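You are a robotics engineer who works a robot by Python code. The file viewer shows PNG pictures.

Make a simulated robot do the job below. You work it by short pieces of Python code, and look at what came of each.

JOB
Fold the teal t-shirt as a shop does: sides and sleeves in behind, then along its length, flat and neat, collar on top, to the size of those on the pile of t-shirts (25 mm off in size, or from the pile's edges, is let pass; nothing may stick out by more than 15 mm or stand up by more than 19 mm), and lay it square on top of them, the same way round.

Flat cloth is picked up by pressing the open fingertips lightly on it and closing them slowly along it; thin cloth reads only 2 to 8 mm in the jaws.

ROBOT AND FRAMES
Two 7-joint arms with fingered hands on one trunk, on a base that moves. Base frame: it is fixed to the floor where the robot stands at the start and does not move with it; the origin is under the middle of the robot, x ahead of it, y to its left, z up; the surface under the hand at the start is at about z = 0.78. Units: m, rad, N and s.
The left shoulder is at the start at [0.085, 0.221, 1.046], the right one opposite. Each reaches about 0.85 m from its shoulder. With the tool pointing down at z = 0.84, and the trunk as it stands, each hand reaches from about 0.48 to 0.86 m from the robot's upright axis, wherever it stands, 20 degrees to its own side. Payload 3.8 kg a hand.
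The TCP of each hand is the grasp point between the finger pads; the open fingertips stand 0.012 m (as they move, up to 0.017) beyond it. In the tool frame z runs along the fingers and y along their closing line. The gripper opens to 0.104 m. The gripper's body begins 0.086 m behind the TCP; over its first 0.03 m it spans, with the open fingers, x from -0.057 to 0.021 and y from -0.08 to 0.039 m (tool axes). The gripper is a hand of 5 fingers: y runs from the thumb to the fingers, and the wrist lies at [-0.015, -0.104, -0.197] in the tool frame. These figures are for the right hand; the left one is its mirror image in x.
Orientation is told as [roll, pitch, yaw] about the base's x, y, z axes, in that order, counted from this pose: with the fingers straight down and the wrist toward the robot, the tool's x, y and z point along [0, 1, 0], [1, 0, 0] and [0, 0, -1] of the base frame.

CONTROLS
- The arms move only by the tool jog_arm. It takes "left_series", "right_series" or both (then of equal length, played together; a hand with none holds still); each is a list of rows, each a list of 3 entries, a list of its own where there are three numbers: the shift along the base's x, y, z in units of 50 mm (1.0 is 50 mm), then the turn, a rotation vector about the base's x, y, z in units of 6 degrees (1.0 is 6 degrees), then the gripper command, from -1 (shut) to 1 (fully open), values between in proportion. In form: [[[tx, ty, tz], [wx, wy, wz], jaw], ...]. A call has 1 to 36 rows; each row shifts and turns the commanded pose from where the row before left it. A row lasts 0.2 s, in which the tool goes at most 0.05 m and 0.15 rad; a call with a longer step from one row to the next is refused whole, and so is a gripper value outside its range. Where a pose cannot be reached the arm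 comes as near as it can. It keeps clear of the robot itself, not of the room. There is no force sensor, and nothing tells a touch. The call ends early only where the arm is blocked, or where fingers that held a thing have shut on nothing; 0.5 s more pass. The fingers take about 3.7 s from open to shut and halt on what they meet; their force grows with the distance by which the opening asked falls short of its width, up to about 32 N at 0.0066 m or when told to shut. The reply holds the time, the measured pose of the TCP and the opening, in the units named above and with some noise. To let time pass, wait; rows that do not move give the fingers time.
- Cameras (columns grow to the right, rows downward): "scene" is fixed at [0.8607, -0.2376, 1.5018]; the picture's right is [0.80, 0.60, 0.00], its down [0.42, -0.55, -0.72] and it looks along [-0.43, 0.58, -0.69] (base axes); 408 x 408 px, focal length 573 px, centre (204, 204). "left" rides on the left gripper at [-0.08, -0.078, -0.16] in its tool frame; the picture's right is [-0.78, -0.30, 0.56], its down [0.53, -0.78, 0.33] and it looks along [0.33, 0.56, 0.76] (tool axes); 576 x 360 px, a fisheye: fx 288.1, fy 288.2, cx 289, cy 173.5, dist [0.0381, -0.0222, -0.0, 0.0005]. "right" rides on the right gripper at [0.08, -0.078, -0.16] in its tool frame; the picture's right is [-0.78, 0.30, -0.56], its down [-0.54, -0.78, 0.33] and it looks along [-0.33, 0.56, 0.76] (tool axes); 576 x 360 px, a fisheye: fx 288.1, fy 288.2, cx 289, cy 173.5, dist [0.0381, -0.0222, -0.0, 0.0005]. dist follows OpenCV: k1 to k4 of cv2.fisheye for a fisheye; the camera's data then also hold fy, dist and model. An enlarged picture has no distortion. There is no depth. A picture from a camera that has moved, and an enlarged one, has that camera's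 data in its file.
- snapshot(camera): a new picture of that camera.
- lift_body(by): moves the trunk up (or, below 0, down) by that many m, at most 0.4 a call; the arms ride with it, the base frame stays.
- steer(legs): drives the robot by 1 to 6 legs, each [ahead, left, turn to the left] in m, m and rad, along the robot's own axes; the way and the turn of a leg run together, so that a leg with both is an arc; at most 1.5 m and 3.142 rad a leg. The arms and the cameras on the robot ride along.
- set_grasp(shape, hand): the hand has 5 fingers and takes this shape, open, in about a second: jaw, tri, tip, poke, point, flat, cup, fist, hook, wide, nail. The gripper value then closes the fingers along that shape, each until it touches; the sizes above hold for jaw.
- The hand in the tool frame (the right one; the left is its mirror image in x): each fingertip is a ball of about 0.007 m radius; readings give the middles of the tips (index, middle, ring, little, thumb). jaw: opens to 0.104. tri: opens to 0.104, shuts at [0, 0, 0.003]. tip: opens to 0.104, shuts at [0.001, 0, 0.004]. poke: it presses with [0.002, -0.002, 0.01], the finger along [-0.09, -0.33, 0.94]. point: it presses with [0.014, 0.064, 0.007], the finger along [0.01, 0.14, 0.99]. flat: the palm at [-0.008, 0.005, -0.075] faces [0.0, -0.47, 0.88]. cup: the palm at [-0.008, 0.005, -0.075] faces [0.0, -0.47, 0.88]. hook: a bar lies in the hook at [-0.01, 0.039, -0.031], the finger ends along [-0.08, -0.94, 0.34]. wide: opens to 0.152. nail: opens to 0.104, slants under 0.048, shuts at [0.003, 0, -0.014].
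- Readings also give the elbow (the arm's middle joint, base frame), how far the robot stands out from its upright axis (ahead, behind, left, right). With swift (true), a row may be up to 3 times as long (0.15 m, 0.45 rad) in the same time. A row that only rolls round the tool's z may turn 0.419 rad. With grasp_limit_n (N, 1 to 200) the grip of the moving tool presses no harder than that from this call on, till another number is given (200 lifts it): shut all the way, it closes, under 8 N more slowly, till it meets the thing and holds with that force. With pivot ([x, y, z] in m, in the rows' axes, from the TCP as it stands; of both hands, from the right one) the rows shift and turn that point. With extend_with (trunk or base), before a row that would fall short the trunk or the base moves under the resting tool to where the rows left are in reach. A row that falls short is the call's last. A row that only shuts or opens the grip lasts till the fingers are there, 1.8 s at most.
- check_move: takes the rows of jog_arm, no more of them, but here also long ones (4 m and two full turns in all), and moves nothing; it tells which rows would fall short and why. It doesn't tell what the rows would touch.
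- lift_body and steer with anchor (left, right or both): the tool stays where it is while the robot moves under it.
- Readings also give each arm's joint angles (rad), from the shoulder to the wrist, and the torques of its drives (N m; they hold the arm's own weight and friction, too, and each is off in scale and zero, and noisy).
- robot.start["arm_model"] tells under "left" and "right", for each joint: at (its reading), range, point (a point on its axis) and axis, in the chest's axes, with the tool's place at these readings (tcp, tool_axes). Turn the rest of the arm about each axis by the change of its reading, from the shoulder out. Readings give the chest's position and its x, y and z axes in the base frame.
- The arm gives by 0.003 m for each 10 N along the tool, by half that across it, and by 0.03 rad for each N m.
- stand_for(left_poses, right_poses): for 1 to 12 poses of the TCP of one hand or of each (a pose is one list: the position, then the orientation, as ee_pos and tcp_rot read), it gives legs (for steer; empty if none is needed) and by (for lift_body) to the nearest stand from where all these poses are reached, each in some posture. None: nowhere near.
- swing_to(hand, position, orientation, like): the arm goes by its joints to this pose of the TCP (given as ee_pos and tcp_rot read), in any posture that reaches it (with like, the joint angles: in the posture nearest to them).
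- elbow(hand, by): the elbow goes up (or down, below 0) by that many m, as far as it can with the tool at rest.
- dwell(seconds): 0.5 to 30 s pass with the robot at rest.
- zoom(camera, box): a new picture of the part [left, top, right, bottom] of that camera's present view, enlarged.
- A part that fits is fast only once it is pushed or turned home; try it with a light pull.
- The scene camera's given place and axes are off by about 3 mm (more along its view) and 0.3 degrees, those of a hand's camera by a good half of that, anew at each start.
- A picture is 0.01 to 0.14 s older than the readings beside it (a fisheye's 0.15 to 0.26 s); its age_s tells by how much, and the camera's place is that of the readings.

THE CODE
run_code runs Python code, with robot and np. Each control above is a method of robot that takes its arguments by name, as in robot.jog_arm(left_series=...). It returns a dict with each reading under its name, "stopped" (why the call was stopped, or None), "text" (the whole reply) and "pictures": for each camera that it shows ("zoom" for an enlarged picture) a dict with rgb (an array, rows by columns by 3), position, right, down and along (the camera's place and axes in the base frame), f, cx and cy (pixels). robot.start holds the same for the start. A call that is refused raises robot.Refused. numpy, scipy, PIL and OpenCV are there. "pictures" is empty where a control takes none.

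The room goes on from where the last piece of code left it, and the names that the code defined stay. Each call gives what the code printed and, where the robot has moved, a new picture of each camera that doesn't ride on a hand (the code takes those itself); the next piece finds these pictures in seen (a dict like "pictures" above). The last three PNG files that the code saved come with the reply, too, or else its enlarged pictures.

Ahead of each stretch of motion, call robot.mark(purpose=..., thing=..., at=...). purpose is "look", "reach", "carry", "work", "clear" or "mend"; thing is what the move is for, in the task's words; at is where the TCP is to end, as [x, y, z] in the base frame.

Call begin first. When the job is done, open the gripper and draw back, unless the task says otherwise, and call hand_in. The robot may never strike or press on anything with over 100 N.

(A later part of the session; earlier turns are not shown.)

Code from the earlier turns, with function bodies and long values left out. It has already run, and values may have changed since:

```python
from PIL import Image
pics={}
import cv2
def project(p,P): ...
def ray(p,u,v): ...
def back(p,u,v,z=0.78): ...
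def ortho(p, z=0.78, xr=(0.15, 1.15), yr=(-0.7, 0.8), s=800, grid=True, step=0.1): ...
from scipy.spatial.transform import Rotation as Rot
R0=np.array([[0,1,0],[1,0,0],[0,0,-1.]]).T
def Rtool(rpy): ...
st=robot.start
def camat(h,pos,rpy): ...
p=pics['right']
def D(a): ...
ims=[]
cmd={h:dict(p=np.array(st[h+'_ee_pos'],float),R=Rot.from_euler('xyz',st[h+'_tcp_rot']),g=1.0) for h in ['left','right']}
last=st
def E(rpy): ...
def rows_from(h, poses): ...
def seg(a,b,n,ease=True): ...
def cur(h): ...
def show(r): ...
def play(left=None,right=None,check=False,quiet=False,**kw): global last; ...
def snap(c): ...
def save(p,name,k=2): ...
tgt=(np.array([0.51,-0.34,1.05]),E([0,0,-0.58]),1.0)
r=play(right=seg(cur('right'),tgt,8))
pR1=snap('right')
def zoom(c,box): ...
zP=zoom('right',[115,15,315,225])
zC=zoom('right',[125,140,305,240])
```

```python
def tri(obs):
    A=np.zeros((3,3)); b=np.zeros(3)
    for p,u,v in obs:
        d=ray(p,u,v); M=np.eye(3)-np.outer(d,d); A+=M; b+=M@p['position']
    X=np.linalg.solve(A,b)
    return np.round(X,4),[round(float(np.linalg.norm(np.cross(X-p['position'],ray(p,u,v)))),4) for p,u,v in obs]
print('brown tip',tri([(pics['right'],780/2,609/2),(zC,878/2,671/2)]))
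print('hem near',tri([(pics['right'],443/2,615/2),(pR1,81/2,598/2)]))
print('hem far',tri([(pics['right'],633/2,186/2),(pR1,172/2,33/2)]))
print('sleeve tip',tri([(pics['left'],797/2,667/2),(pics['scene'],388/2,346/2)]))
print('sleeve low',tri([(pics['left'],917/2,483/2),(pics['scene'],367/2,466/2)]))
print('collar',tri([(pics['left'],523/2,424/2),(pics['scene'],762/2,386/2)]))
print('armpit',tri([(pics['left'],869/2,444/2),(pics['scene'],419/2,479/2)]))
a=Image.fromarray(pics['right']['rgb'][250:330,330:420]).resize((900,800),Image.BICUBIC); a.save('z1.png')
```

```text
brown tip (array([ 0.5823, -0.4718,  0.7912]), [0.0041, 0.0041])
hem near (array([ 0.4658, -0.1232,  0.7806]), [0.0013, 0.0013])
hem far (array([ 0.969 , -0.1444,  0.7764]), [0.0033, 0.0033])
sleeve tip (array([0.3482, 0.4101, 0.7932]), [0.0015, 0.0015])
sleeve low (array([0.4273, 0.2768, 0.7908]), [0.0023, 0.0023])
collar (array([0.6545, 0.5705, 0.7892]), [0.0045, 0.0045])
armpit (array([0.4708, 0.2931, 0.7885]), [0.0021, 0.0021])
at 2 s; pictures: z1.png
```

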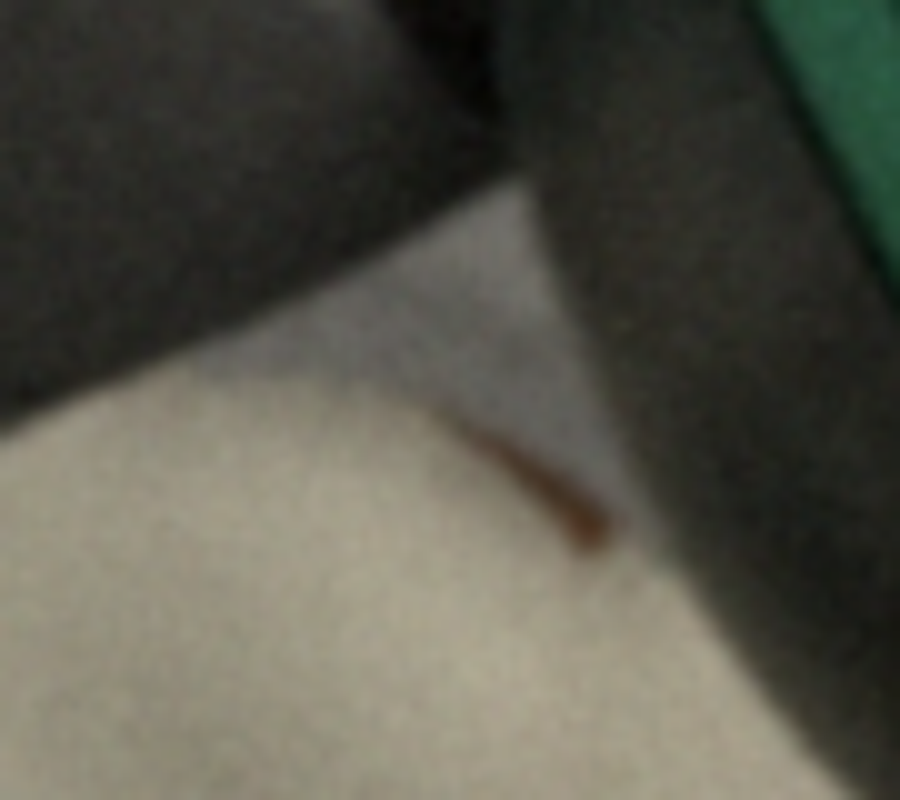

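```python
def sf(L=None,R=None):
    a={}
    if L: a['left_poses']=L
    if R: a['right_poses']=R
    try:
        r=robot.stand_for(**a); return r['text']
    except robot.Refused as e: return 'refused '+str(e)
z=0.795
print('near',sf([[0.365,0.41,z,0,0,0],[0.58,0.41,1.0,0,0,0],[0.80,0.40,z,0,0,0]],[[0.48,-0.10,z,0,0,0],[0.68,-0.10,z,0,0,0]]))
print('near tilt',sf([[0.365,0.41,z,0,0,0],[0.58,0.41,1.0,0,0,0],[0.80,0.40,z,0,0.5,0]],[[0.48,-0.10,z,0,0,0],[0.68,-0.10,z,0,0.5,0]]))
for pit in [0,-0.2,-0.4,-0.6]:
    print('far',pit,sf([[1.085,0.38,z,0,pit,0],[0.65,0.40,z,0,-0.6,0]],[[0.955,-0.12,z,0,pit,0],[0.76,-0.10,z,0,-0.6,0]]))
    print('far L',pit,sf([[1.085,0.38,z,0,pit,0]]))
ortho(pics['left'],z=0.25,xr=(-0.2,0.6),yr=(-0.4,0.6),s=900).save('z1.png')
ortho(pics['right'],z=0.25,xr=(-0.2,0.6),yr=(-0.4,0.6),s=900).save('z2.png')
```

```text
near legs: [[0.15, -0.075, 0.0], [0.0, 0.0, -0.262]]
by: 0.0
near tilt legs: [[0.15, 0.0, 0.0], [0.0, 0.0, -0.524]]
by: 0.0
far 0 legs: None
by: None
far L 0 legs: None
by: None
far -0.2 legs: None
by: None
far L -0.2 legs: [[0.15, 0.3, 0.0], [0.0, 0.0, -1.047]]
by: 0.0
far -0.4 legs: None
by: None
far L -0.4 legs: [[0.15, 0.3, 0.0], [0.0, 0.0, -1.047]]
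by: 0.0
far -0.6 legs: None
by: None
far L -0.6 legs: [[0.15, 0.3, 0.0], [0.0, 0.0, -1.047]]
by: 0.0
at 2 s; pictures: scene, z1.png, z2.png
```

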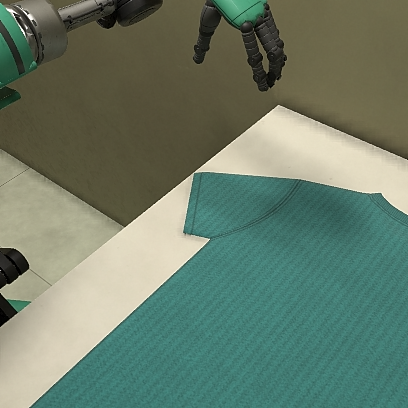

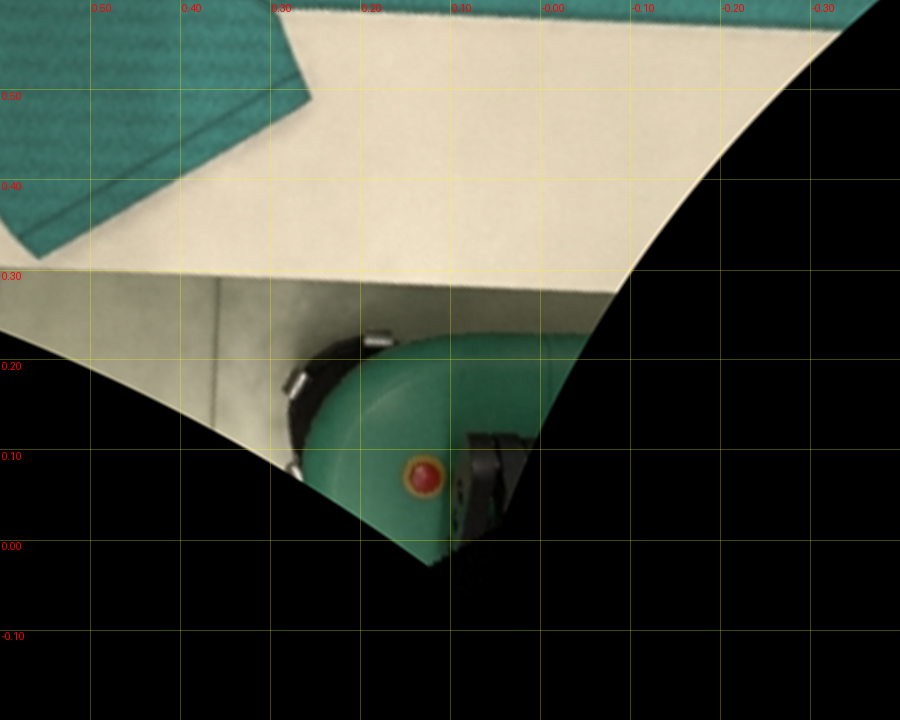

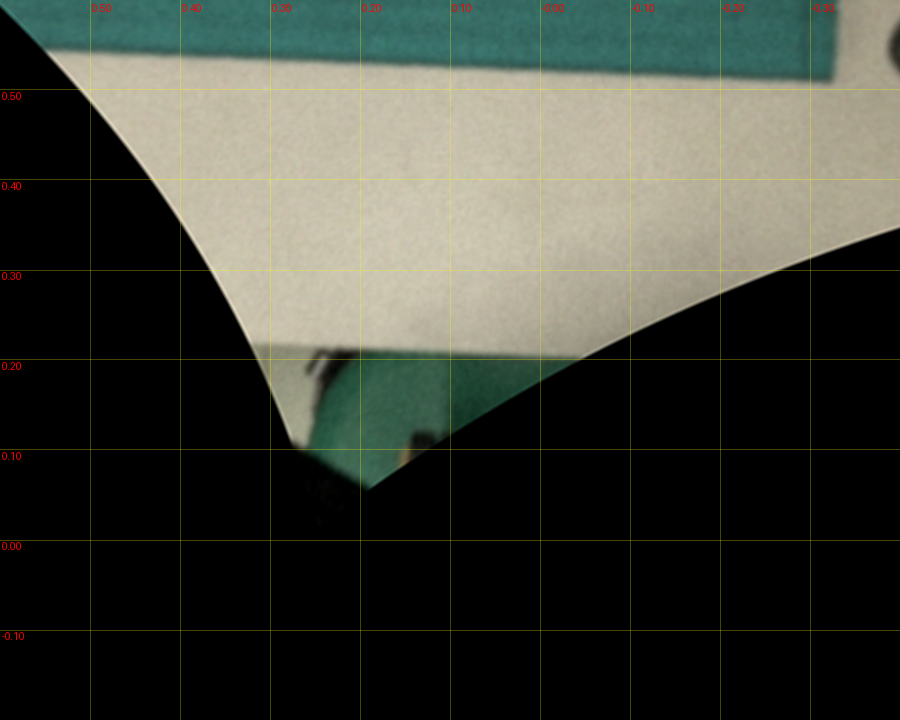

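```python
from scipy.optimize import least_squares
AM=st['arm_model']
def fk(h,q):
    m=AM[h]; R=np.eye(3); t=np.zeros(3); pts=[]
    for i in range(7):
        a=np.array(m['axis'][i]); a/=np.linalg.norm(a); p=np.array(m['point'][i])
        pts.append(R@p+t)
        Ri=cv2.Rodrigues(a*(q[i]-m['at'][i]))[0]; ti=p-Ri@p
        t=R@ti+t; R=R@Ri
    return R@np.array(m['tcp'])+t,R@np.array(m['tool_axes']).T,pts
C0=np.array(st['chest position']); CA=np.array(st['chest axes']).T
def chest(base=(0,0,0),C=None,A=None):
    Rz=E([0,0,base[2]]).as_matrix(); C=C0 if C is None else C; A=CA if A is None else A
    return Rz@C+np.array([base[0],base[1],0]),Rz@A
def ik(h,pos,Q,ch,q0=None):
    C,A=ch; pos=A.T@(np.array(pos)-C); Rt=A.T@Q.as_matrix()@R0
    rg=np.array(AM[h]['range']); q0=np.array(AM[h]['at'] if q0 is None else q0)
    q0=np.clip(q0,rg[:,0]+.031,rg[:,1]-.031)
    def f(q):
        p,R,_=fk(h,q); return np.r_[(p-pos)*10,cv2.Rodrigues(R@Rt.T)[0].ravel()*2,(q-q0)*0.01]
    s=least_squares(f,q0,bounds=(rg[:,0]+.03,rg[:,1]-.03),max_nfev=60)
    e=f(s.x); _,_,pts=fk(h,s.x)
    return s.x,np.linalg.norm(e[:3])/10,np.linalg.norm(e[3:6])/2,[A@p+C for p in pts]
p,R,pts=fk('right',last['right_joint angles']); print(CA@p+C0,CA@pts[3]+C0)
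for h in ['left']:
    _,_,pts=fk(h,AM[h]['at']); print([np.round(CA@p+C0,3) for p in pts])
def maxreach(h,y,rpy,base,z=0.795):
    ch=chest(base); q=None; xs=[]
    for x in np.arange(0.6,1.3,0.01):
        q,e,er,_=ik(h,[x,y,z],E(rpy),ch,q)
        if e<0.002 and er<0.02: xs.append(x)
        elif xs: break
    return (round(xs[0],2),round(xs[-1],2)) if xs else None
for base in [(0,0,0),(0.15,0.1,0),(0.15,0.15,-0.2)]:
    for pit in [0.4,0,-0.3,-0.6]:
        print(base,pit,maxreach('left',0.38,[0,pit,0],base),maxreach('right',-0.12,[0,pit,0],base))
```

```text
[ 0.50951679 -0.34093162  1.05012576] [ 0.19641764 -0.48908481  1.09145185]
[array([0.085, 0.152, 1.046]), array([0.085, 0.221, 1.046]), array([0.093, 0.308, 1.04 ]), array([0.132, 0.511, 1.046]), array([0.209, 0.489, 1.119]), array([0.348, 0.387, 1.261]), array([0.381, 0.387, 1.217])]
(0, 0, 0) 0.4 (np.float64(0.6), np.float64(0.7)) (np.float64(0.6), np.float64(0.72))
(0, 0, 0) 0 (np.float64(0.6), np.float64(0.78)) (np.float64(0.6), np.float64(0.8))
(0, 0, 0) -0.3 (np.float64(0.6), np.float64(0.83)) (np.float64(0.6), np.float64(0.85))
(0, 0, 0) -0.6 (np.float64(0.6), np.float64(0.86)) (np.float64(0.8), np.float64(0.88))
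(0.15, 0.1, 0) 0.4 (np.float64(0.6), np.float64(0.87)) (np.float64(0.6), np.float64(0.87))
(0.15, 0.1, 0) 0 (np.float64(0.6), np.float64(0.95)) (np.float64(0.6), np.float64(0.96))
(0.15, 0.1, 0) -0.3 (np.float64(0.62), np.float64(1.0)) (np.float64(0.64), np.float64(1.01))
(0.15, 0.1, 0) -0.6 (np.float64(0.63), np.float64(1.03)) (np.float64(1.01), np.float64(1.04))
(0.15, 0.15, -0.2) 0.4 (np.float64(0.6), np.float64(0.92)) (np.float64(0.6), np.float64(0.82))
(0.15, 0.15, -0.2) 0 (np.float64(0.63), np.float64(1.0)) (np.float64(0.6), np.float64(0.91))
(0.15, 0.15, -0.2) -0.3 (np.float64(0.67), np.float64(1.05)) (np.float64(0.6), np.float64(0.96))
(0.15, 0.15, -0.2) -0.6 (np.float64(0.69), np.float64(1.03)) (np.float64(0.94), np.float64(0.99))
at 2 s; pictures: none, as the robot has not moved
```

```python
for x in [0.78,0.82,0.86,0.9,0.94,0.98]:
    print(x,play(left=[(np.array([x,0.28,0.795]),E([0,0,0]),1)],check=True).split('\n')[:-1])
for x in [0.9,0.95,1.0,1.03,1.06]:
    print(x,sf([[x,0.38,0.795,0,0,0]],[[0.95,-0.12,0.795,0,0,0]]))
for x in [0.9,0.93,0.96,1.0,1.03]:
    print(x,sf([[x,0.38,0.795,0,0,0]],[[x,-0.12,0.795,0,0,0]]))
```

```text
0.78 ['every row is in reach']
0.82 ['left hand would fall short: row 1 (row 1: the arm is stretched; short by 0.018 m and 0.0 rad; the last pose is in reach with the trunk moved by -0.05 m; with extend_with the robot looks for a place from which the rows are in reach)']
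0.86 ['left hand would fall short: row 1 (row 1: the arm is stretched; short by 0.064 m and 0.0 rad; no clear posture reaches the last pose from here; it does with the base 0.1 m ahead and 0.0 to the left; with extend_with the robot looks for a place from which the rows are in reach)']
0.9 ['left hand would fall short: row 1 (row 1: the arm is stretched; short by 0.112 m and 0.0 rad; no clear posture reaches the last pose from here; it does with the base 0.2 m ahead and 0.0 to the left; with extend_with the robot looks for a place from which the rows are in reach)']
0.94 ['left hand would fall short: row 1 (row 1: the arm is stretched; short by 0.157 m and 0.0 rad; no clear posture reaches the last pose from here; it does with the base 0.2 m ahead and 0.0 to the left; with extend_with the robot looks for a place from which the rows are in reach)']
0.98 ['left hand would fall short: row 1 (row 1: the arm is stretched; short by 0.201 m and 0.0 rad; no clear posture reaches the last pose from here; it does with the base 0.3 m ahead and 0.0 to the left; with extend_with the robot looks for a place from which the rows are in reach)']
0.9 legs: [[0.225, 0.3, 0.0]]
by: 0.0
0.95 legs: [[0.225, 0.3, 0.0]]
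by: 0.0
1.0 legs: None
by: None
1.03 legs: None
by: None
1.06 legs: None
by: None
0.9 legs: [[0.225, 0.3, 0.0]]
by: 0.0
0.93 legs: [[0.225, 0.3, 0.0]]
by: 0.0
0.96 legs: [[0.225, 0.3, 0.0]]
by: 0.0
1.0 legs: None
by: None
1.03 legs: None
by: None
at 2 s; pictures: scene
```

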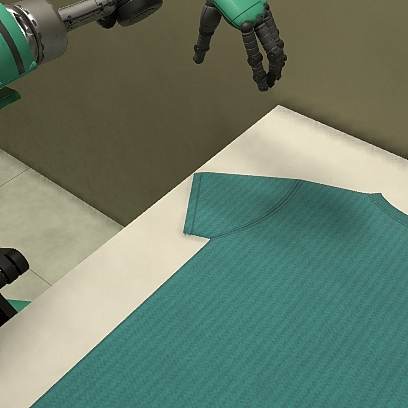

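```python
def chk(L=None,R=None):
    t=play(left=L,right=R,check=True)
    return ' | '.join(l for l in t.split('\n') if 'fingertips at' not in l)[:420]
def P(x,y,z,r=0,p=0,w=0,g=0): return (np.array([x,y,z],float),E([r,p,w]),g)
z=0.80
for y in [0.41,0.3]:
  for yaw in [0,-0.4]:
    for x in [0.36,0.30,0.25,0.2]:
        print('L',y,yaw,x,chk(L=[P(0.42,y,0.9,0,0,yaw),P(x,y,z,0,0,yaw)]))
for y in [-0.10,-0.21]:
  for yaw in [0,0.6]:
    for x in [0.48,0.42,0.36,0.3]:
        print('R',y,yaw,x,chk(R=[P(0.5,y,0.9,0,0,yaw),P(x,y,z,0,0,yaw)]))
```

```text
L 0.41 0 0.36 every row is in reach
L 0.41 0 0.3 left hand would fall short: row 2 (row 2: joint 4 at its end (1 is at the shoulder); short by 0.04 m and 0.0 rad; the last pose is in reach with the trunk moved by 0.05 m; with extend_with the robot looks for a place from which the rows are in reach)
L 0.41 0 0.25 left hand would fall short: row 2 (row 2: joint 4 at its end (1 is at the shoulder); short by 0.098 m and 0.0 rad; the last pose is in reach with the trunk moved by 0.1 m; with extend_with the robot looks for a place from which the rows are in reach)
L 0.41 0 0.2 left hand would fall short: row 2 (row 2: joint 4 at its end (1 is at the shoulder); short by 0.146 m and 0.0 rad; the last pose is in reach with the trunk moved by 0.1 m; with extend_with the robot looks for a place from which the rows are in reach)
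L 0.41 -0.4 0.36 every row is in reach
L 0.41 -0.4 0.3 every row is in reach
L 0.41 -0.4 0.25 every row is in reach
L 0.41 -0.4 0.2 every row is in reach
L 0.3 0 0.36 left hand would fall short: row 2 (row 2: joint 4 at its end (1 is at the shoulder); short by 0.108 m and 0.0 rad; the last pose is in reach with the trunk moved by 0.1 m; with extend_with the robot looks for a place from which the rows are in reach)
L 0.3 0 0.3 left hand would fall short: row 2 (row 2: joint 4 at its end (1 is at the shoulder); short by 0.152 m and 0.0 rad; the last pose is in reach with the trunk moved by 0.15 m; with extend_with the robot looks for a place from which the rows are in reach)
L 0.3 0 0.25 left hand would fall short: row 2 (row 2: joint 4 at its end (1 is at the shoulder); short by 0.193 m and 0.0 rad; the last pose is in reach with the trunk moved by 0.15 m; with extend_with the robot looks for a place from which the rows are in reach)
L 0.3 0 0.2 left hand would fall short: row 2 (row 2: joint 4 at its end (1 is at the shoulder); short by 0.238 m and 0.0 rad; the last pose is in reach with the trunk moved by 0.2 m; with extend_with the robot looks for a place from which the rows are in reach)
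L 0.3 -0.4 0.36 left hand would fall short: row 2 (row 2: joint 4 at its end (1 is at the shoulder); short by 0.049 m and 0.0 rad; the last pose is in reach with the trunk moved by 0.05 m; with extend_with the robot looks for a place from which the rows are in reach)
L 0.3 -0.4 0.3 left hand would fall short: row 2 (row 2: joint 4 at its end (1 is at the shoulder); short by 0.112 m and 0.0 rad; the last pose is in reach with the trunk moved by 0.1 m; with extend_with the robot looks for a place from which the rows are in reach)
L 0.3 -0.4 0.25 left hand would fall short: row 2 (row 2: joint 4 at its end (1 is at the shoulder); short by 0.157 m and 0.0 rad; the last pose is in reach with the trunk moved by 0.15 m; with extend_with the robot looks for a place from which the rows are in reach)
L 0.3 -0.4 0.2 left hand would fall short: row 2 (row 2: joint 4 at its end (1 is at the shoulder); short by 0.203 m and 0.0 rad; the last pose is in reach with the trunk moved by 0.15 m; with extend_with the robot looks for a place from which the rows are in reach)
R -0.1 0 0.48 every row is in reach
R -0.1 0 0.42 every row is in reach
R -0.1 0 0.36 right hand would fall short: row 2 (row 2: joint 4 at its end (1 is at the shoulder); short by 0.069 m and 0.0 rad; the last pose is in reach with the trunk moved by 0.1 m; with extend_with the robot looks for a place from which the rows are in reach)
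R -0.1 0 0.3 right hand would fall short: row 2 (row 2: joint 4 at its end (1 is at the shoulder); short by 0.131 m and 0.0 rad; the last pose is in reach with the trunk moved by 0.15 m; with extend_with the robot looks for a place from which the rows are in reach)
R -0.1 0.6 0.48 every row is in reach
R -0.1 0.6 0.42 every row is in reach
R -0.1 0.6 0.36 right hand would fall short: row 2 (row 2: joint 4 at its end (1 is at the shoulder); short by 0.059 m and 0.0 rad; the last pose is in reach with the trunk moved by 0.1 m; with extend_with the robot looks for a place from which the rows are in reach)
R -0.1 0.6 0.3 right hand would fall short: row 2 (row 2: joint 4 at its end (1 is at the shoulder); short by 0.121 m and 0.0 rad; the last pose is in reach with the trunk moved by 0.15 m; with extend_with the robot looks for a place from which the rows are in reach)
R -0.21 0 0.48 every row is in reach
R -0.21 0 0.42 right hand would fall short: row 2 (row 2: joint 4 at its end (1 is at the shoulder); short by 0.03 m and 0.0 rad; the last pose is in reach with the trunk moved by 0.05 m; with extend_with the robot looks for a place from which the rows are in reach)
R -0.21 0 0.36 right hand would fall short: row 2 (row 2: joint 4 at its end (1 is at the shoulder); short by 0.098 m and 0.0 rad; the last pose is in reach with the trunk moved by 0.1 m; with extend_with the robot looks for a place from which the rows are in reach)
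R -0.21 0 0.3 right hand would fall short: row 2 (row 2: joint 4 at its end (1 is at the shoulder); short by 0.156 m and 0.0 rad; the last pose is in reach with the trunk moved by 0.15 m; with extend_with the robot looks for a place from which the rows are in reach)
R -0.21 0.6 0.48 every row is in reach
R -0.21 0.6 0.42 every row is in reach
R -0.21 0.6 0.36 right hand would fall short: row 2 (row 2: joint 4 at its end (1 is at the shoulder); short by 0.055 m and 0.0 rad; the last pose is in reach with the trunk moved by 0.05 m; with extend_with the robot looks for a place from which the rows are in reach)
R -0.21 0.6 0.3 right hand would fall short: row 2 (row 2: joint 4 at its end (1 is at the shoulder); short by 0.119 m and 0.0 rad; the last pose is in reach with the trunk moved by 0.15 m; with extend_with the robot looks for a place from which the rows are in reach)
at 2 s; pictures: scene
```

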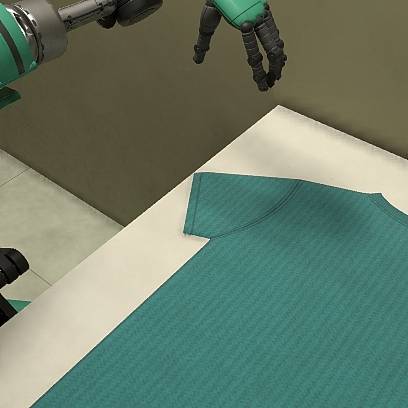

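```python
def G(w): return 2*w/0.104-1
Lh=P(0.382,0.406,0.825,0,0,-0.18,G(0.036)); Rh=P(0.50,-0.104,0.825,0,0,-0.04,G(0.036))
print(chk(L=[Lh,P(0.382,0.406,0.795,0,0,-0.18),P(0.30,0.41,0.81,0,0.25,-0.2),P(0.21,0.41,0.82,0,0.45,-0.2),P(0.27,0.41,0.92,0,0.45,-0.2),P(0.41,0.41,0.96,0,0.5,-0.1),P(0.59,0.40,0.805,0,0.6,0)],
          R=[Rh,P(0.50,-0.104,0.795,0,0,-0.04),P(0.42,-0.10,0.81,0,0.25,-0.04),P(0.33,-0.10,0.81,0,0.5,-0.04),P(0.36,-0.1,0.85,0,0.5,0),P(0.41,-0.1,0.86,0,0.5,0),P(0.47,-0.1,0.805,0,0.6,0)]))
q=None
for pos,rpy in [((0.382,0.406,0.795),(0,0,-0.18)),((0.21,0.41,0.82),(0,0.45,-0.2)),((0.27,0.41,0.92),(0,0.45,-0.2)),((0.59,0.4,0.805),(0,0.6,0))]:
    q,e,er,pts=ik('left',pos,E(rpy),chest(),q); print(np.round(q,2),round(e,3),round(er,3),np.round(pts[3],2),np.round(pts[5],2))
```

```text
left hand would fall short: row 4 (row 4: joint 4 at its end (1 is at the shoulder); short by 0.035 m and 0.07 rad; another posture of the arm reaches the last pose; with extend_with the robot looks for a place from which the rows are in reach)
[ 1.13  2.14 -1.26  2.34  1.53 -0.46  0.14] 0.0 0.0 [-0.01  0.48  1.14] [0.28 0.44 0.99]
[ 1.09  2.52 -1.23  2.48  1.96 -0.87 -0.27] 0.009 0.052 [-0.07  0.41  1.2 ] [0.22 0.44 1.04]
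[ 1.08  2.47 -0.8   2.37  2.17 -1.13 -0.16] 0.0 0.0 [-0.06  0.42  1.21] [0.26 0.43 1.14]
[ 1.63  0.9  -1.26  1.06  1.38 -1.59  0.14] 0.0 0.0 [0.29 0.43 1.01] [0.62 0.41 1.03]
at 2 s; pictures: scene
```

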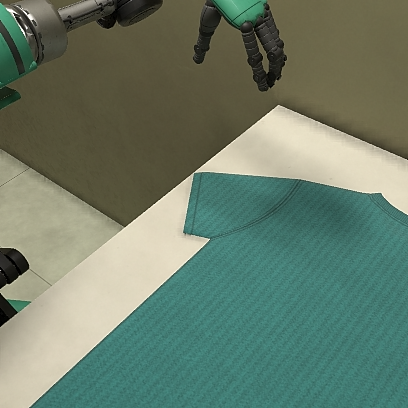

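```python
for r_,p_,w_ in [(-0.25,0.3,-0.2),(-0.2,0.2,-0.3),(-0.3,0.45,-0.2),(0,0.2,-0.45)]:
  print(r_,p_,w_,chk(L=[Lh,P(0.382,0.406,0.795,0,0,-0.18),P(0.30,0.41,0.81,r_/2,p_/2,w_),P(0.21,0.41,0.82,r_,p_,w_),P(0.27,0.41,0.92,r_,p_,w_),P(0.41,0.41,0.96,r_/2,0.5,-0.1),P(0.59,0.40,0.805,0,0.6,0)],
          R=[Rh,P(0.50,-0.104,0.795,0,0,-0.04),P(0.42,-0.10,0.81,0,0.25,-0.04),P(0.33,-0.10,0.81,0,0.5,-0.04),P(0.36,-0.1,0.85,0,0.5,0),P(0.41,-0.1,0.86,0,0.5,0),P(0.47,-0.1,0.805,0,0.6,0)]))
```

```text
-0.25 0.3 -0.2 every row is in reach
-0.2 0.2 -0.3 left hand would fall short: row 4 (row 4: joint 2 at its end (1 is at the shoulder); short by 0.017 m and 0.017 rad; another posture of the arm reaches the last pose; with extend_with the robot looks for a place from which the rows are in reach)
-0.3 0.45 -0.2 every row is in reach
0 0.2 -0.45 left hand would fall short: row 4, 5 (row 4: joint 2, 4 at its end (1 is at the shoulder); short by 0.029 m and 0.035 rad; another posture of the arm reaches the last pose; with extend_with the robot looks for a place from which the rows are in reach)
at 2 s; pictures: scene
```

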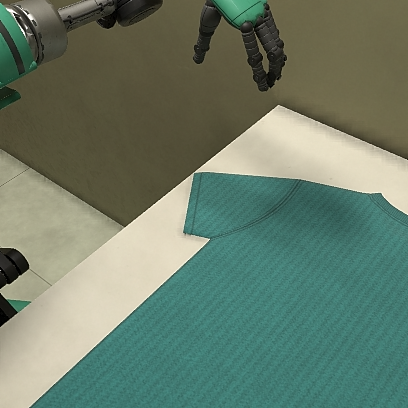

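```python
robot.mark(purpose='reach',thing='near sleeve and hem corner of the teal t-shirt',at=[0.382,0.406,0.795])
r=play(left=seg(cur('left'),Lh,13),right=seg(cur('right'),Rh,13))
print(r['left_fingertips'],r['right_fingertips'],r['left_joint torques'],r['right_joint torques'])
pL=snap('left'); pR=snap('right'); save(pL,'l.png'); save(pR,'r.png')
zs=zoom('scene',[150,130,260,240]); save(zs,'s.png')
```

```text
t 5.5 stopped None
left [0.3815, 0.4054, 0.8255] [-0.002, -0.003, -0.178] w 0.0336 elb [-0.026, 0.4769, 1.1361] cmd [0.382 0.406 0.825]
right [0.4995, -0.1037, 0.8253] [0.0, -0.002, -0.042] w 0.0344 elb [0.2942, -0.4281, 1.0349] cmd [ 0.5   -0.104  0.825]
base [-0.0004, 0.0008, 0.0] chest [0.047, -0.0, 1.0556] [-0.137, 0.32]
[[-0.0064, 0.0236, 0.0035], [0.0108, 0.0246, 0.0039], [0.0269, 0.0259, -0.0004], [0.0413, 0.0281, -0.0123], [-0.0001, -0.0252, 0.0028]] [[0.0055, 0.0236, 0.0037], [-0.011, 0.0249, 0.0039], [-0.0272, 0.0263, 0.0003], [-0.0433, 0.0281, -0.0126], [-0.0002, -0.0247, 0.0028]] [1.53, 5.73, 6.14, -0.59, 0.08, 0.74, 0.02] [12.65, -0.29, 8.1, 1.31, -0.73, -0.31, 0.02]
at 5 s; pictures: scene, l.png, r.png, s.png
```

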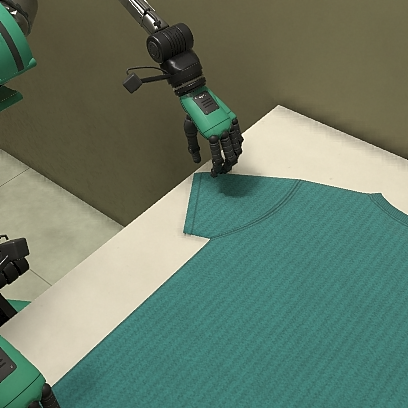

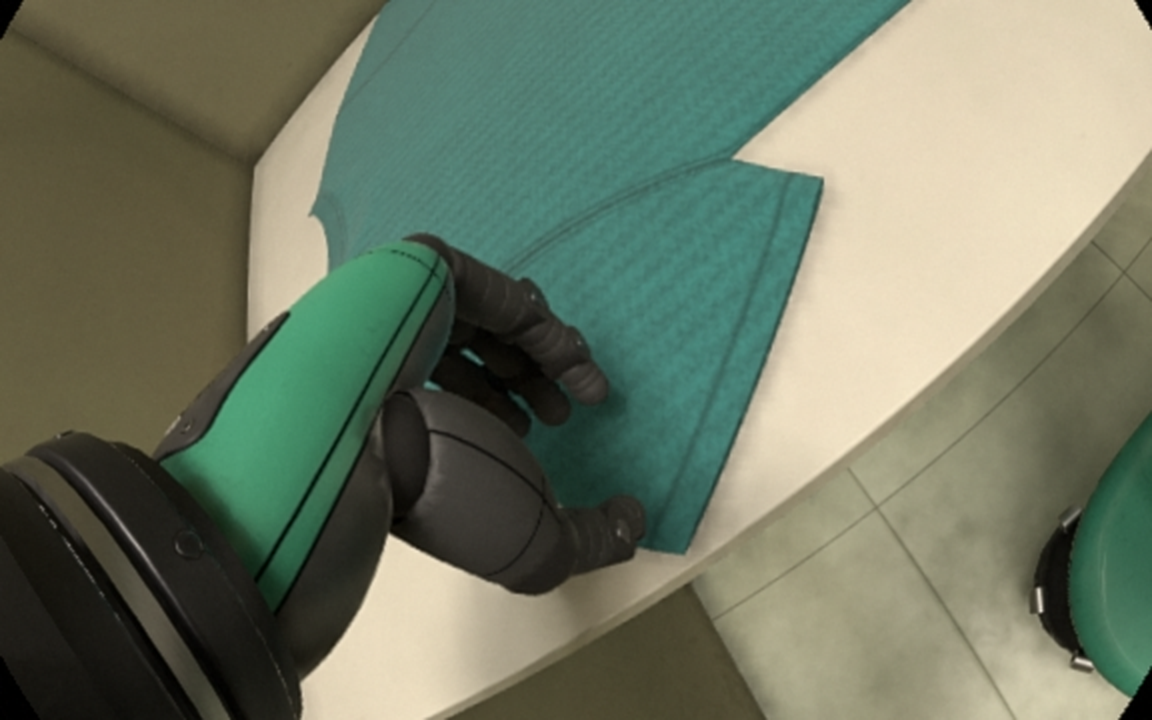

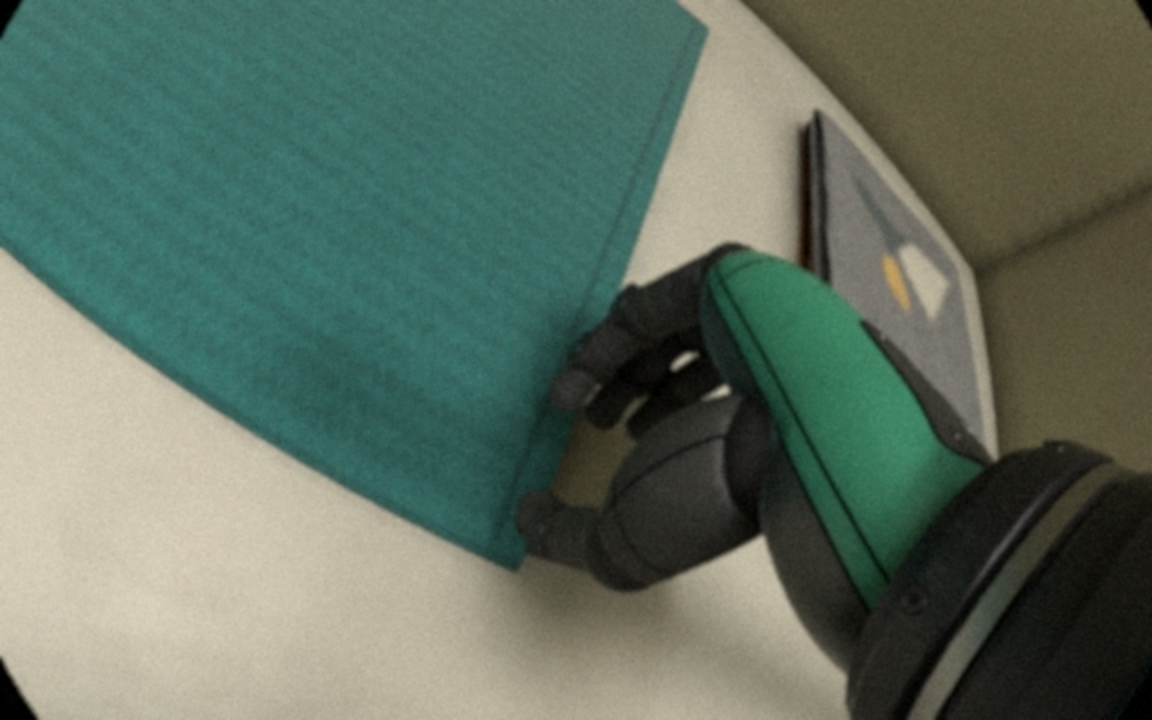

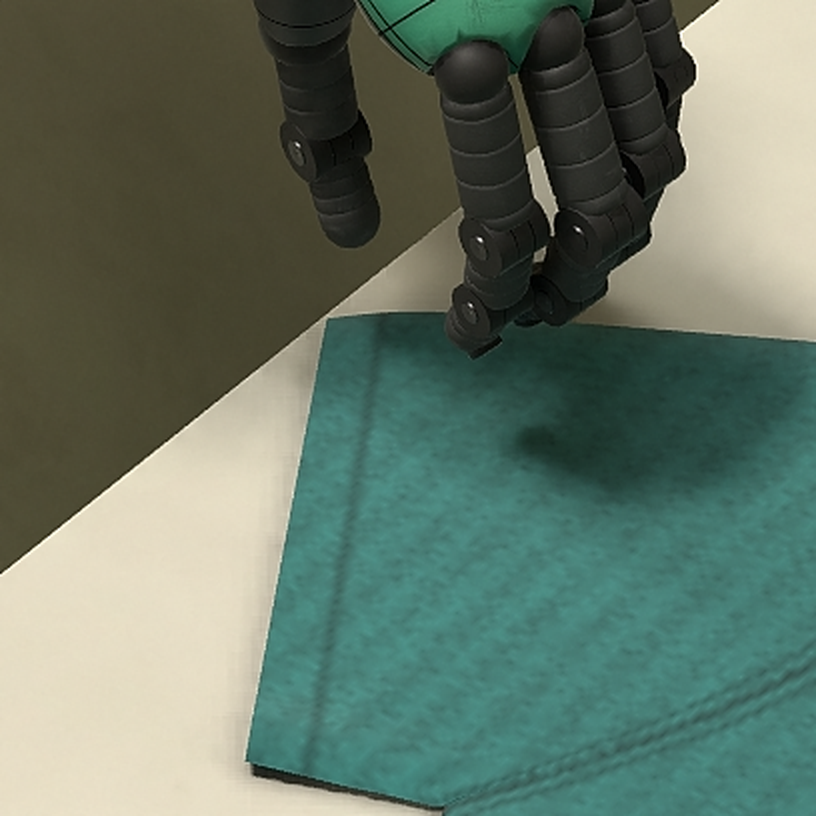

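```python
print('sleeve tip',tri([(pics['left'],797/2,667/2),(pL,686/2,554/2)]), back(pL,686/2,554/2,0.783))
print('sleeve low',tri([(pics['left'],917/2,483/2),(pL,823/2,178/2)]), back(pL,823/2,178/2,0.783))
print('armpit',tri([(pics['left'],869/2,444/2),(pL,732/2,158/2)]))
print('hem near',tri([(pics['right'],443/2,615/2),(pR1,81/2,598/2),(pR,517/2,572/2)]), back(pR,517/2,572/2,0.783))
print('hem far',tri([(pics['right'],633/2,186/2),(pR1,172/2,33/2),(pR,708/2,31/2)]))
zl=zoom('left',[270,170,420,320]); save(zl,'l.png')
zr=zoom('right',[200,180,330,310]); save(zr,'r.png')
zp=zoom('right',[380,40,500,160]); save(zp,'s.png')
```

```text
sleeve tip (array([0.3464, 0.4121, 0.7773]), [0.0012, 0.0012]) [0.34502974 0.40899661 0.783     ]
sleeve low (array([0.4254, 0.2741, 0.7879]), [0.0011, 0.0011]) [0.42823526 0.27138627 0.783     ]
armpit (array([0.4698, 0.2908, 0.7848]), [0.0008, 0.0008])
hem near (array([ 0.4653, -0.1232,  0.78  ]), [0.0018, 0.0009, 0.0009]) [ 0.46383469 -0.12180906  0.783     ]
hem far (array([ 0.9647, -0.1439,  0.781 ]), [0.0029, 0.0043, 0.0017])
at 5 s; pictures: l.png, r.png, s.png
```

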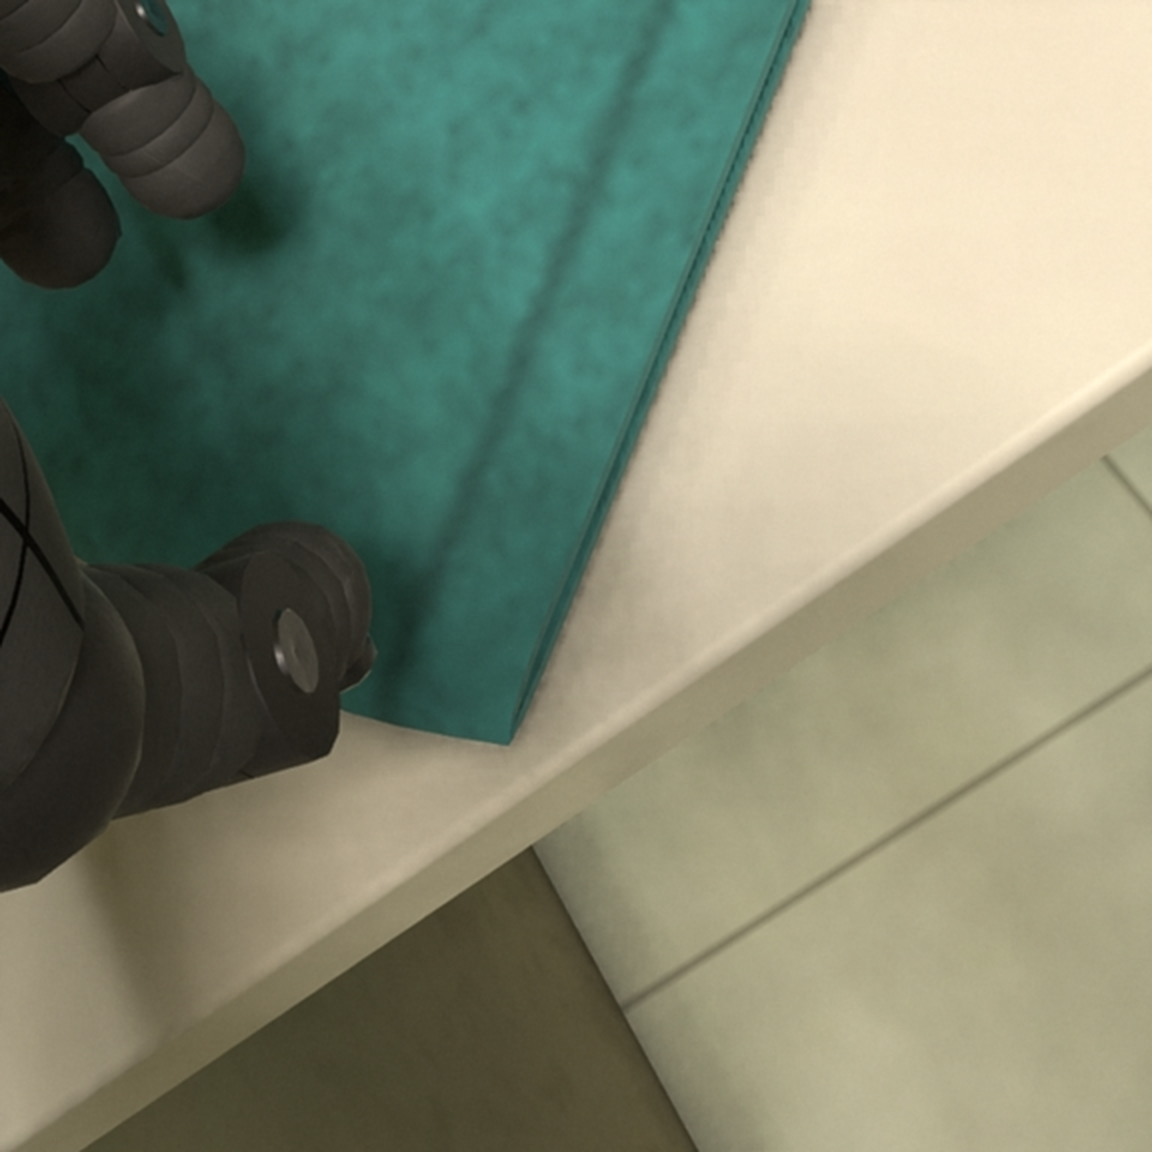

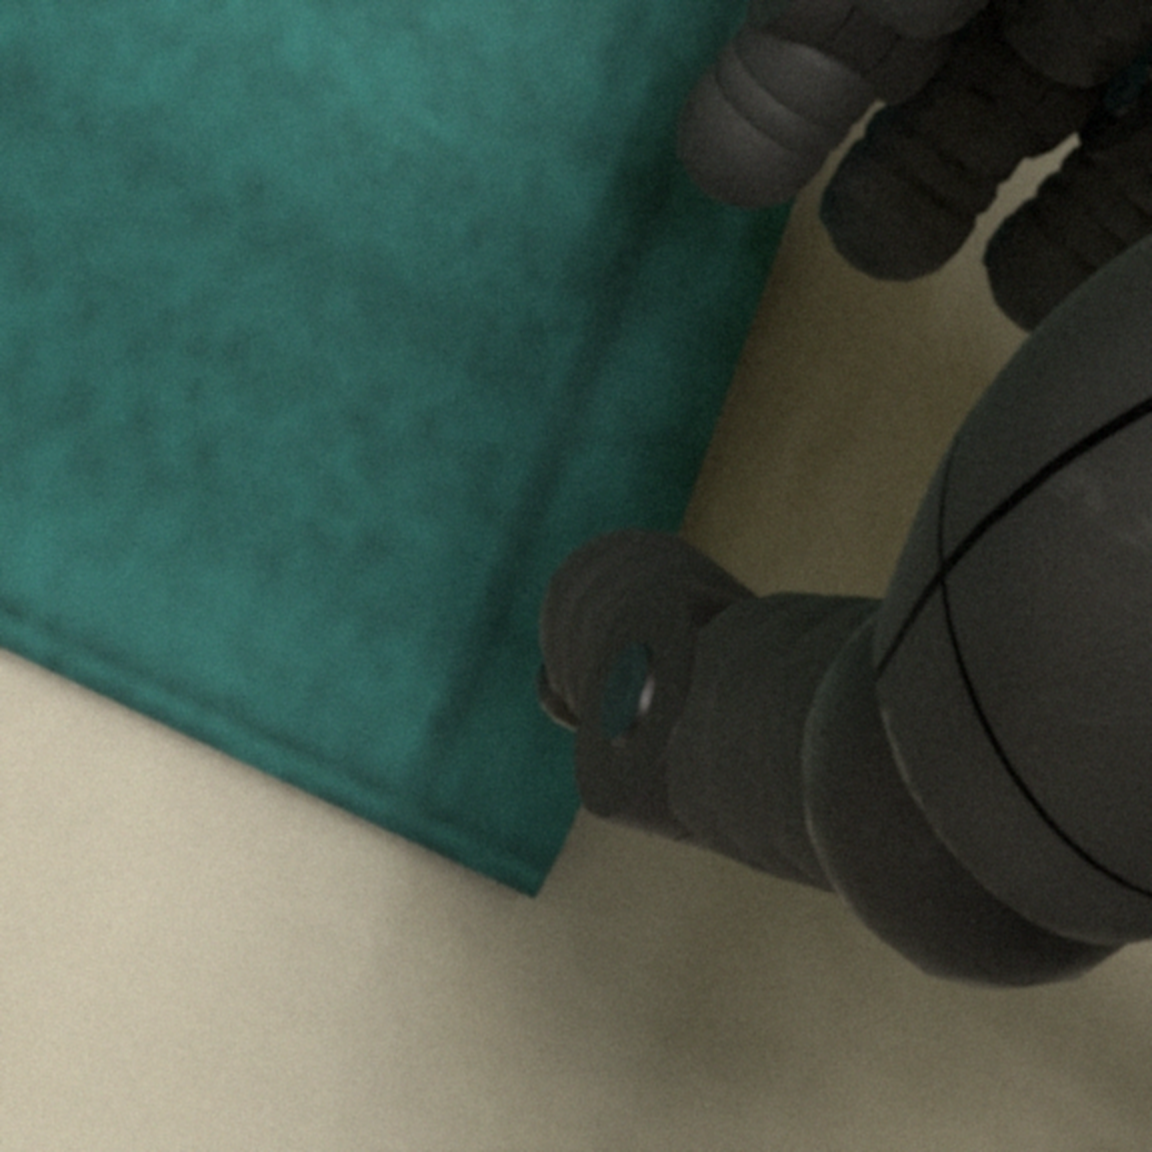

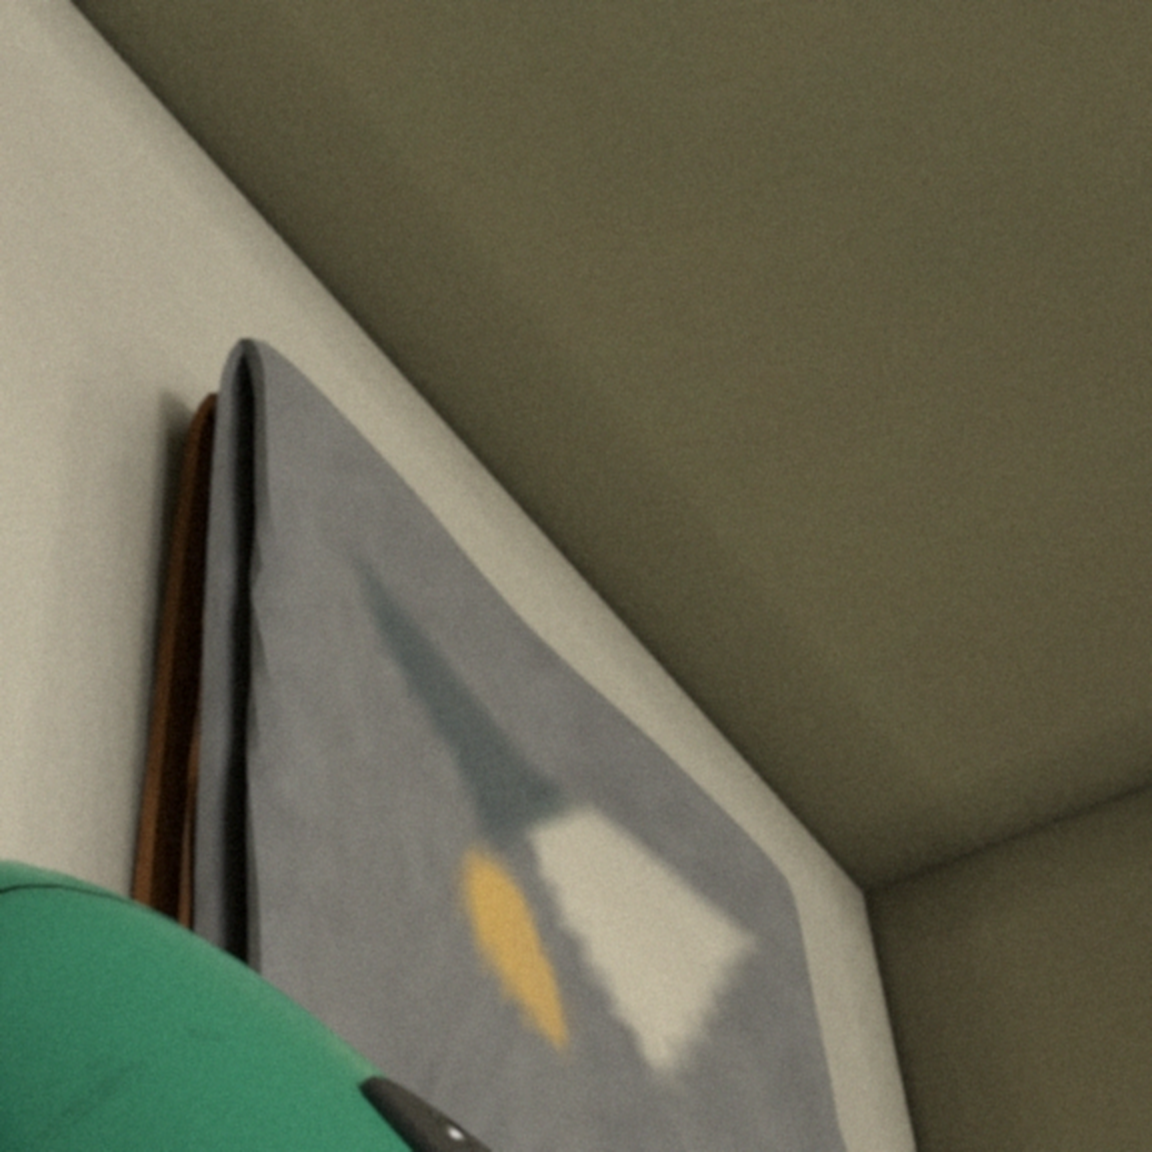

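```python
print('sun',tri([(zP,570/2,511/2),(zp,514/2,948/2)]))
print('white apex',tri([(zP,735/2,548/2),(zp,668/2,1082/2)]))
print('white right',tri([(zP,854/2,380/2),(zp,757/2,940/2)]))
print('white top',tri([(zP,680/2,340/2),(zp,588/2,803/2)]))
print('far left',tri([(zP,232/2,98/2),(zp,246/2,339/2)]))
print('far right',tri([(zP,893/2,310/2),(zp,789/2,882/2)]))
print('table corner',tri([(zP,1090/2,226/2),(zp,863/2,892/2)]))
print('brown bottom',back(zp,190/2,425/2,0.78),back(zp,135/2,890/2,0.78))
```

```text
sun (array([ 0.7799, -0.3699,  0.8166]), [0.0024, 0.0024])
white apex (array([ 0.7752, -0.4315,  0.821 ]), [0.0031, 0.0031])
white right (array([ 0.8742, -0.4991,  0.8227]), [0.0036, 0.0036])
white top (array([ 0.876 , -0.4224,  0.8149]), [0.0032, 0.0032])
far left (array([ 0.9277, -0.264 ,  0.8141]), [0.0036, 0.0036])
far right (array([ 0.9192, -0.5261,  0.8249]), [0.003, 0.003])
table corner (array([ 1.0778, -0.7106,  0.7902]), [0.0046, 0.0046])
brown bottom [ 0.95729418 -0.28618393  0.78      ] [ 0.75230833 -0.27449526  0.78      ]
at 5 s; pictures: none, as the robot has not moved
```

```python
def tips(r):
    for h in ['left','right']: print(h,'tips',r[h+'_fingertips'],'tq',r[h+'_joint torques'])
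Lg=P(0.381,0.405,0.792,0,0,-0.18,G(0.036)); Rg=P(0.498,-0.103,0.792,0,0,-0.04,G(0.036))
r=play(left=seg(cur('left'),Lg,5),right=seg(cur('right'),Rg,5)); tips(r)
zl=zoom('left',[250,150,400,300]); save(zl,'l.png',1)
zr=zoom('right',[180,150,330,300]); save(zr,'r.png',1)
zs=zoom('scene',[170,140,250,220]); save(zs,'s.png')
```

```text
t 6.9 stopped None
left [0.3808, 0.4046, 0.7928] [-0.004, -0.005, -0.176] w 0.0336 elb [-0.0131, 0.483, 1.1329] cmd [0.381 0.405 0.792]
right [0.4983, -0.1032, 0.7936] [0.0, -0.005, -0.042] w 0.0356 elb [0.294, -0.4269, 1.0211] cmd [ 0.498 -0.103  0.792]
base [-0.0003, 0.0008, 0.0] chest [0.0468, 0.0002, 1.0557] [-0.137, 0.32]
left tips [[-0.0066, 0.0254, 0.0045], [0.0108, 0.0246, 0.0039], [0.0269, 0.0259, -0.0004], [0.0413, 0.0281, -0.0123], [-0.0001, -0.0252, 0.0028]] tq [1.05, 7.21, 5.4, 0.58, -0.11, 0.69, 0.08]
right tips [[0.0059, 0.0249, 0.0042], [-0.011, 0.0255, 0.004], [-0.0272, 0.0263, 0.0003], [-0.0433, 0.0281, -0.0126], [-0.0002, -0.0247, 0.0028]] tq [11.55, 0.0, 6.59, 1.92, -0.33, -0.02, 0.02]
at 7 s; pictures: scene, l.png, r.png, s.png
```

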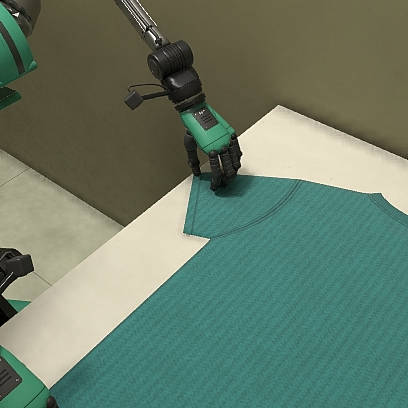

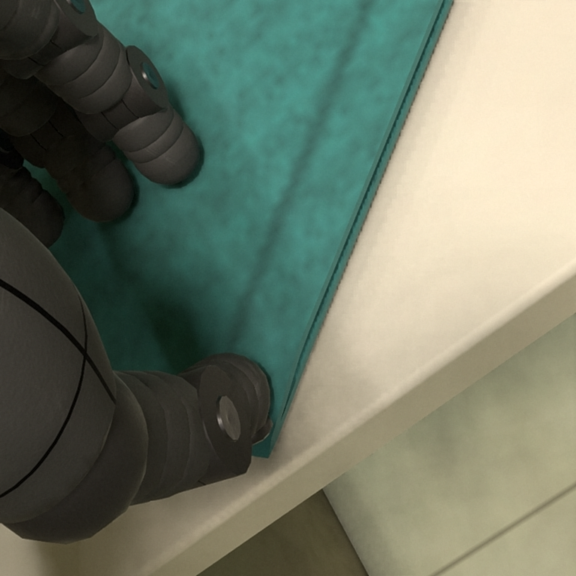

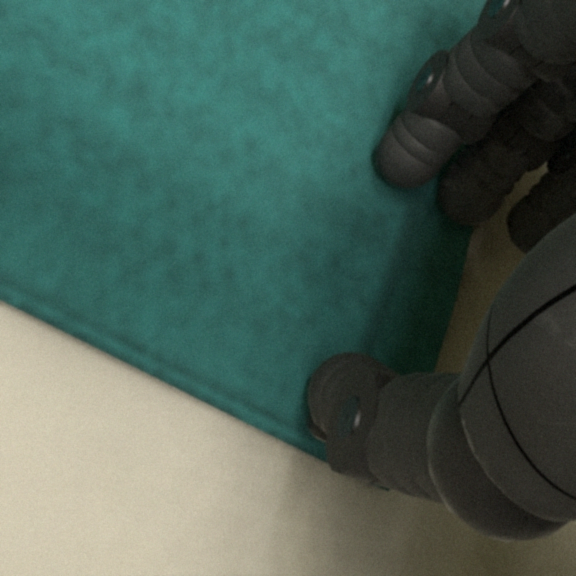

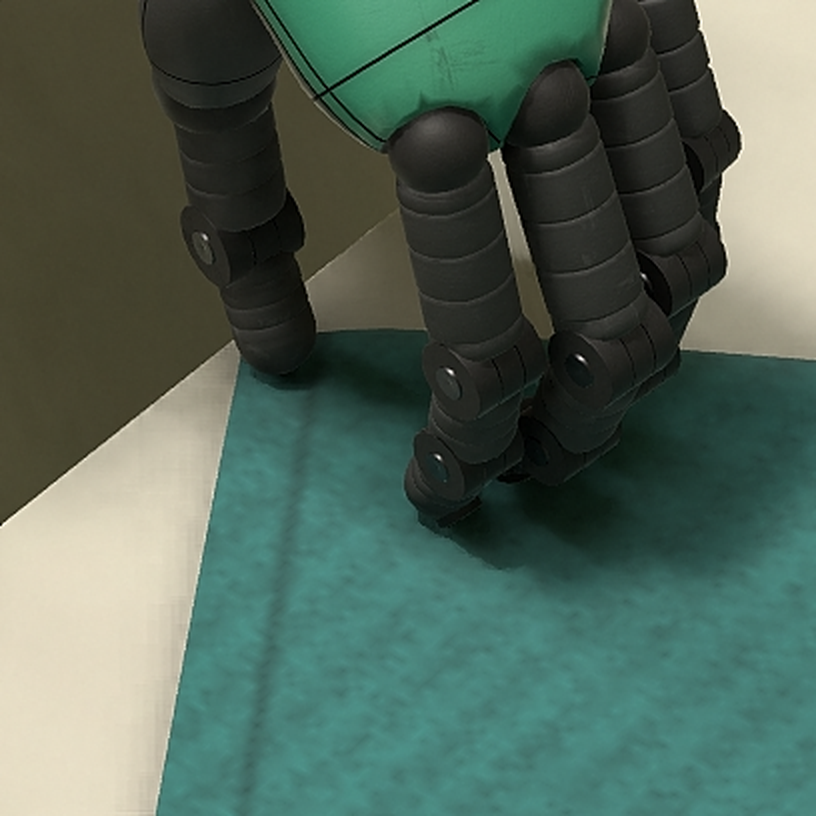

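```python
def closing(h,dz=0.0,dp=0.0,w0=0.036,n=6):
    p,R,g=cur(h); out=[]
    p2=p+np.array([0,0,dz]); R2=R*E([0,dp,0])
    out.append((p2,R2,g))
    for w in np.linspace(w0,0.013,n+1)[1:]: out.append((p2,R2,G(w)))
    out+= [(p2,R2,-1),(p2,R2,-1)]
    return out
robot.mark(purpose='reach',thing='near sleeve and hem corner of the teal t-shirt',at=[0.381,0.405,0.791])
r=play(left=closing('left',-0.0015,-0.025),right=closing('right',-0.001,-0.025)); tips(r)
zl=zoom('left',[250,150,400,300]); save(zl,'l.png',1)
zr=zoom('right',[180,150,330,300]); save(zr,'r.png',1)
zs=zoom('scene',[170,140,250,220]); save(zs,'s.png')
```

```text
t 10.9 stopped None
left [0.3803, 0.4052, 0.7921] [0.003, -0.024, -0.176] w 0.0 elb [-0.0149, 0.482, 1.1341] cmd [0.381  0.405  0.7905]
right [0.4976, -0.1025, 0.7934] [0.003, -0.03, -0.04] w 0.0056 elb [0.2931, -0.4271, 1.0201] cmd [ 0.498 -0.103  0.791]
base [-0.0004, 0.0008, 0.0] chest [0.0463, 0.0, 1.0557] [-0.137, 0.32]
left tips [[-0.0069, 0.0019, 0.0036], [0.0115, -0.0005, 0.004], [0.027, -0.0004, 0.0008], [0.0424, 0.0019, -0.0117], [0.0012, 0.0013, 0.0024]] tq [0.79, 7.17, 4.88, 0.47, -0.07, 0.4, -0.02]
right tips [[0.0048, 0.0118, 0.0035], [-0.0129, 0.0158, 0.0043], [-0.0274, 0.0067, 0.0002], [-0.0421, 0.0087, -0.0122], [-0.005, 0.0044, -0.0028]] tq [10.63, -0.06, 5.65, 1.08, -0.23, 0.11, -0.06]
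at 12 s; pictures: scene, l.png, r.png, s.png
```

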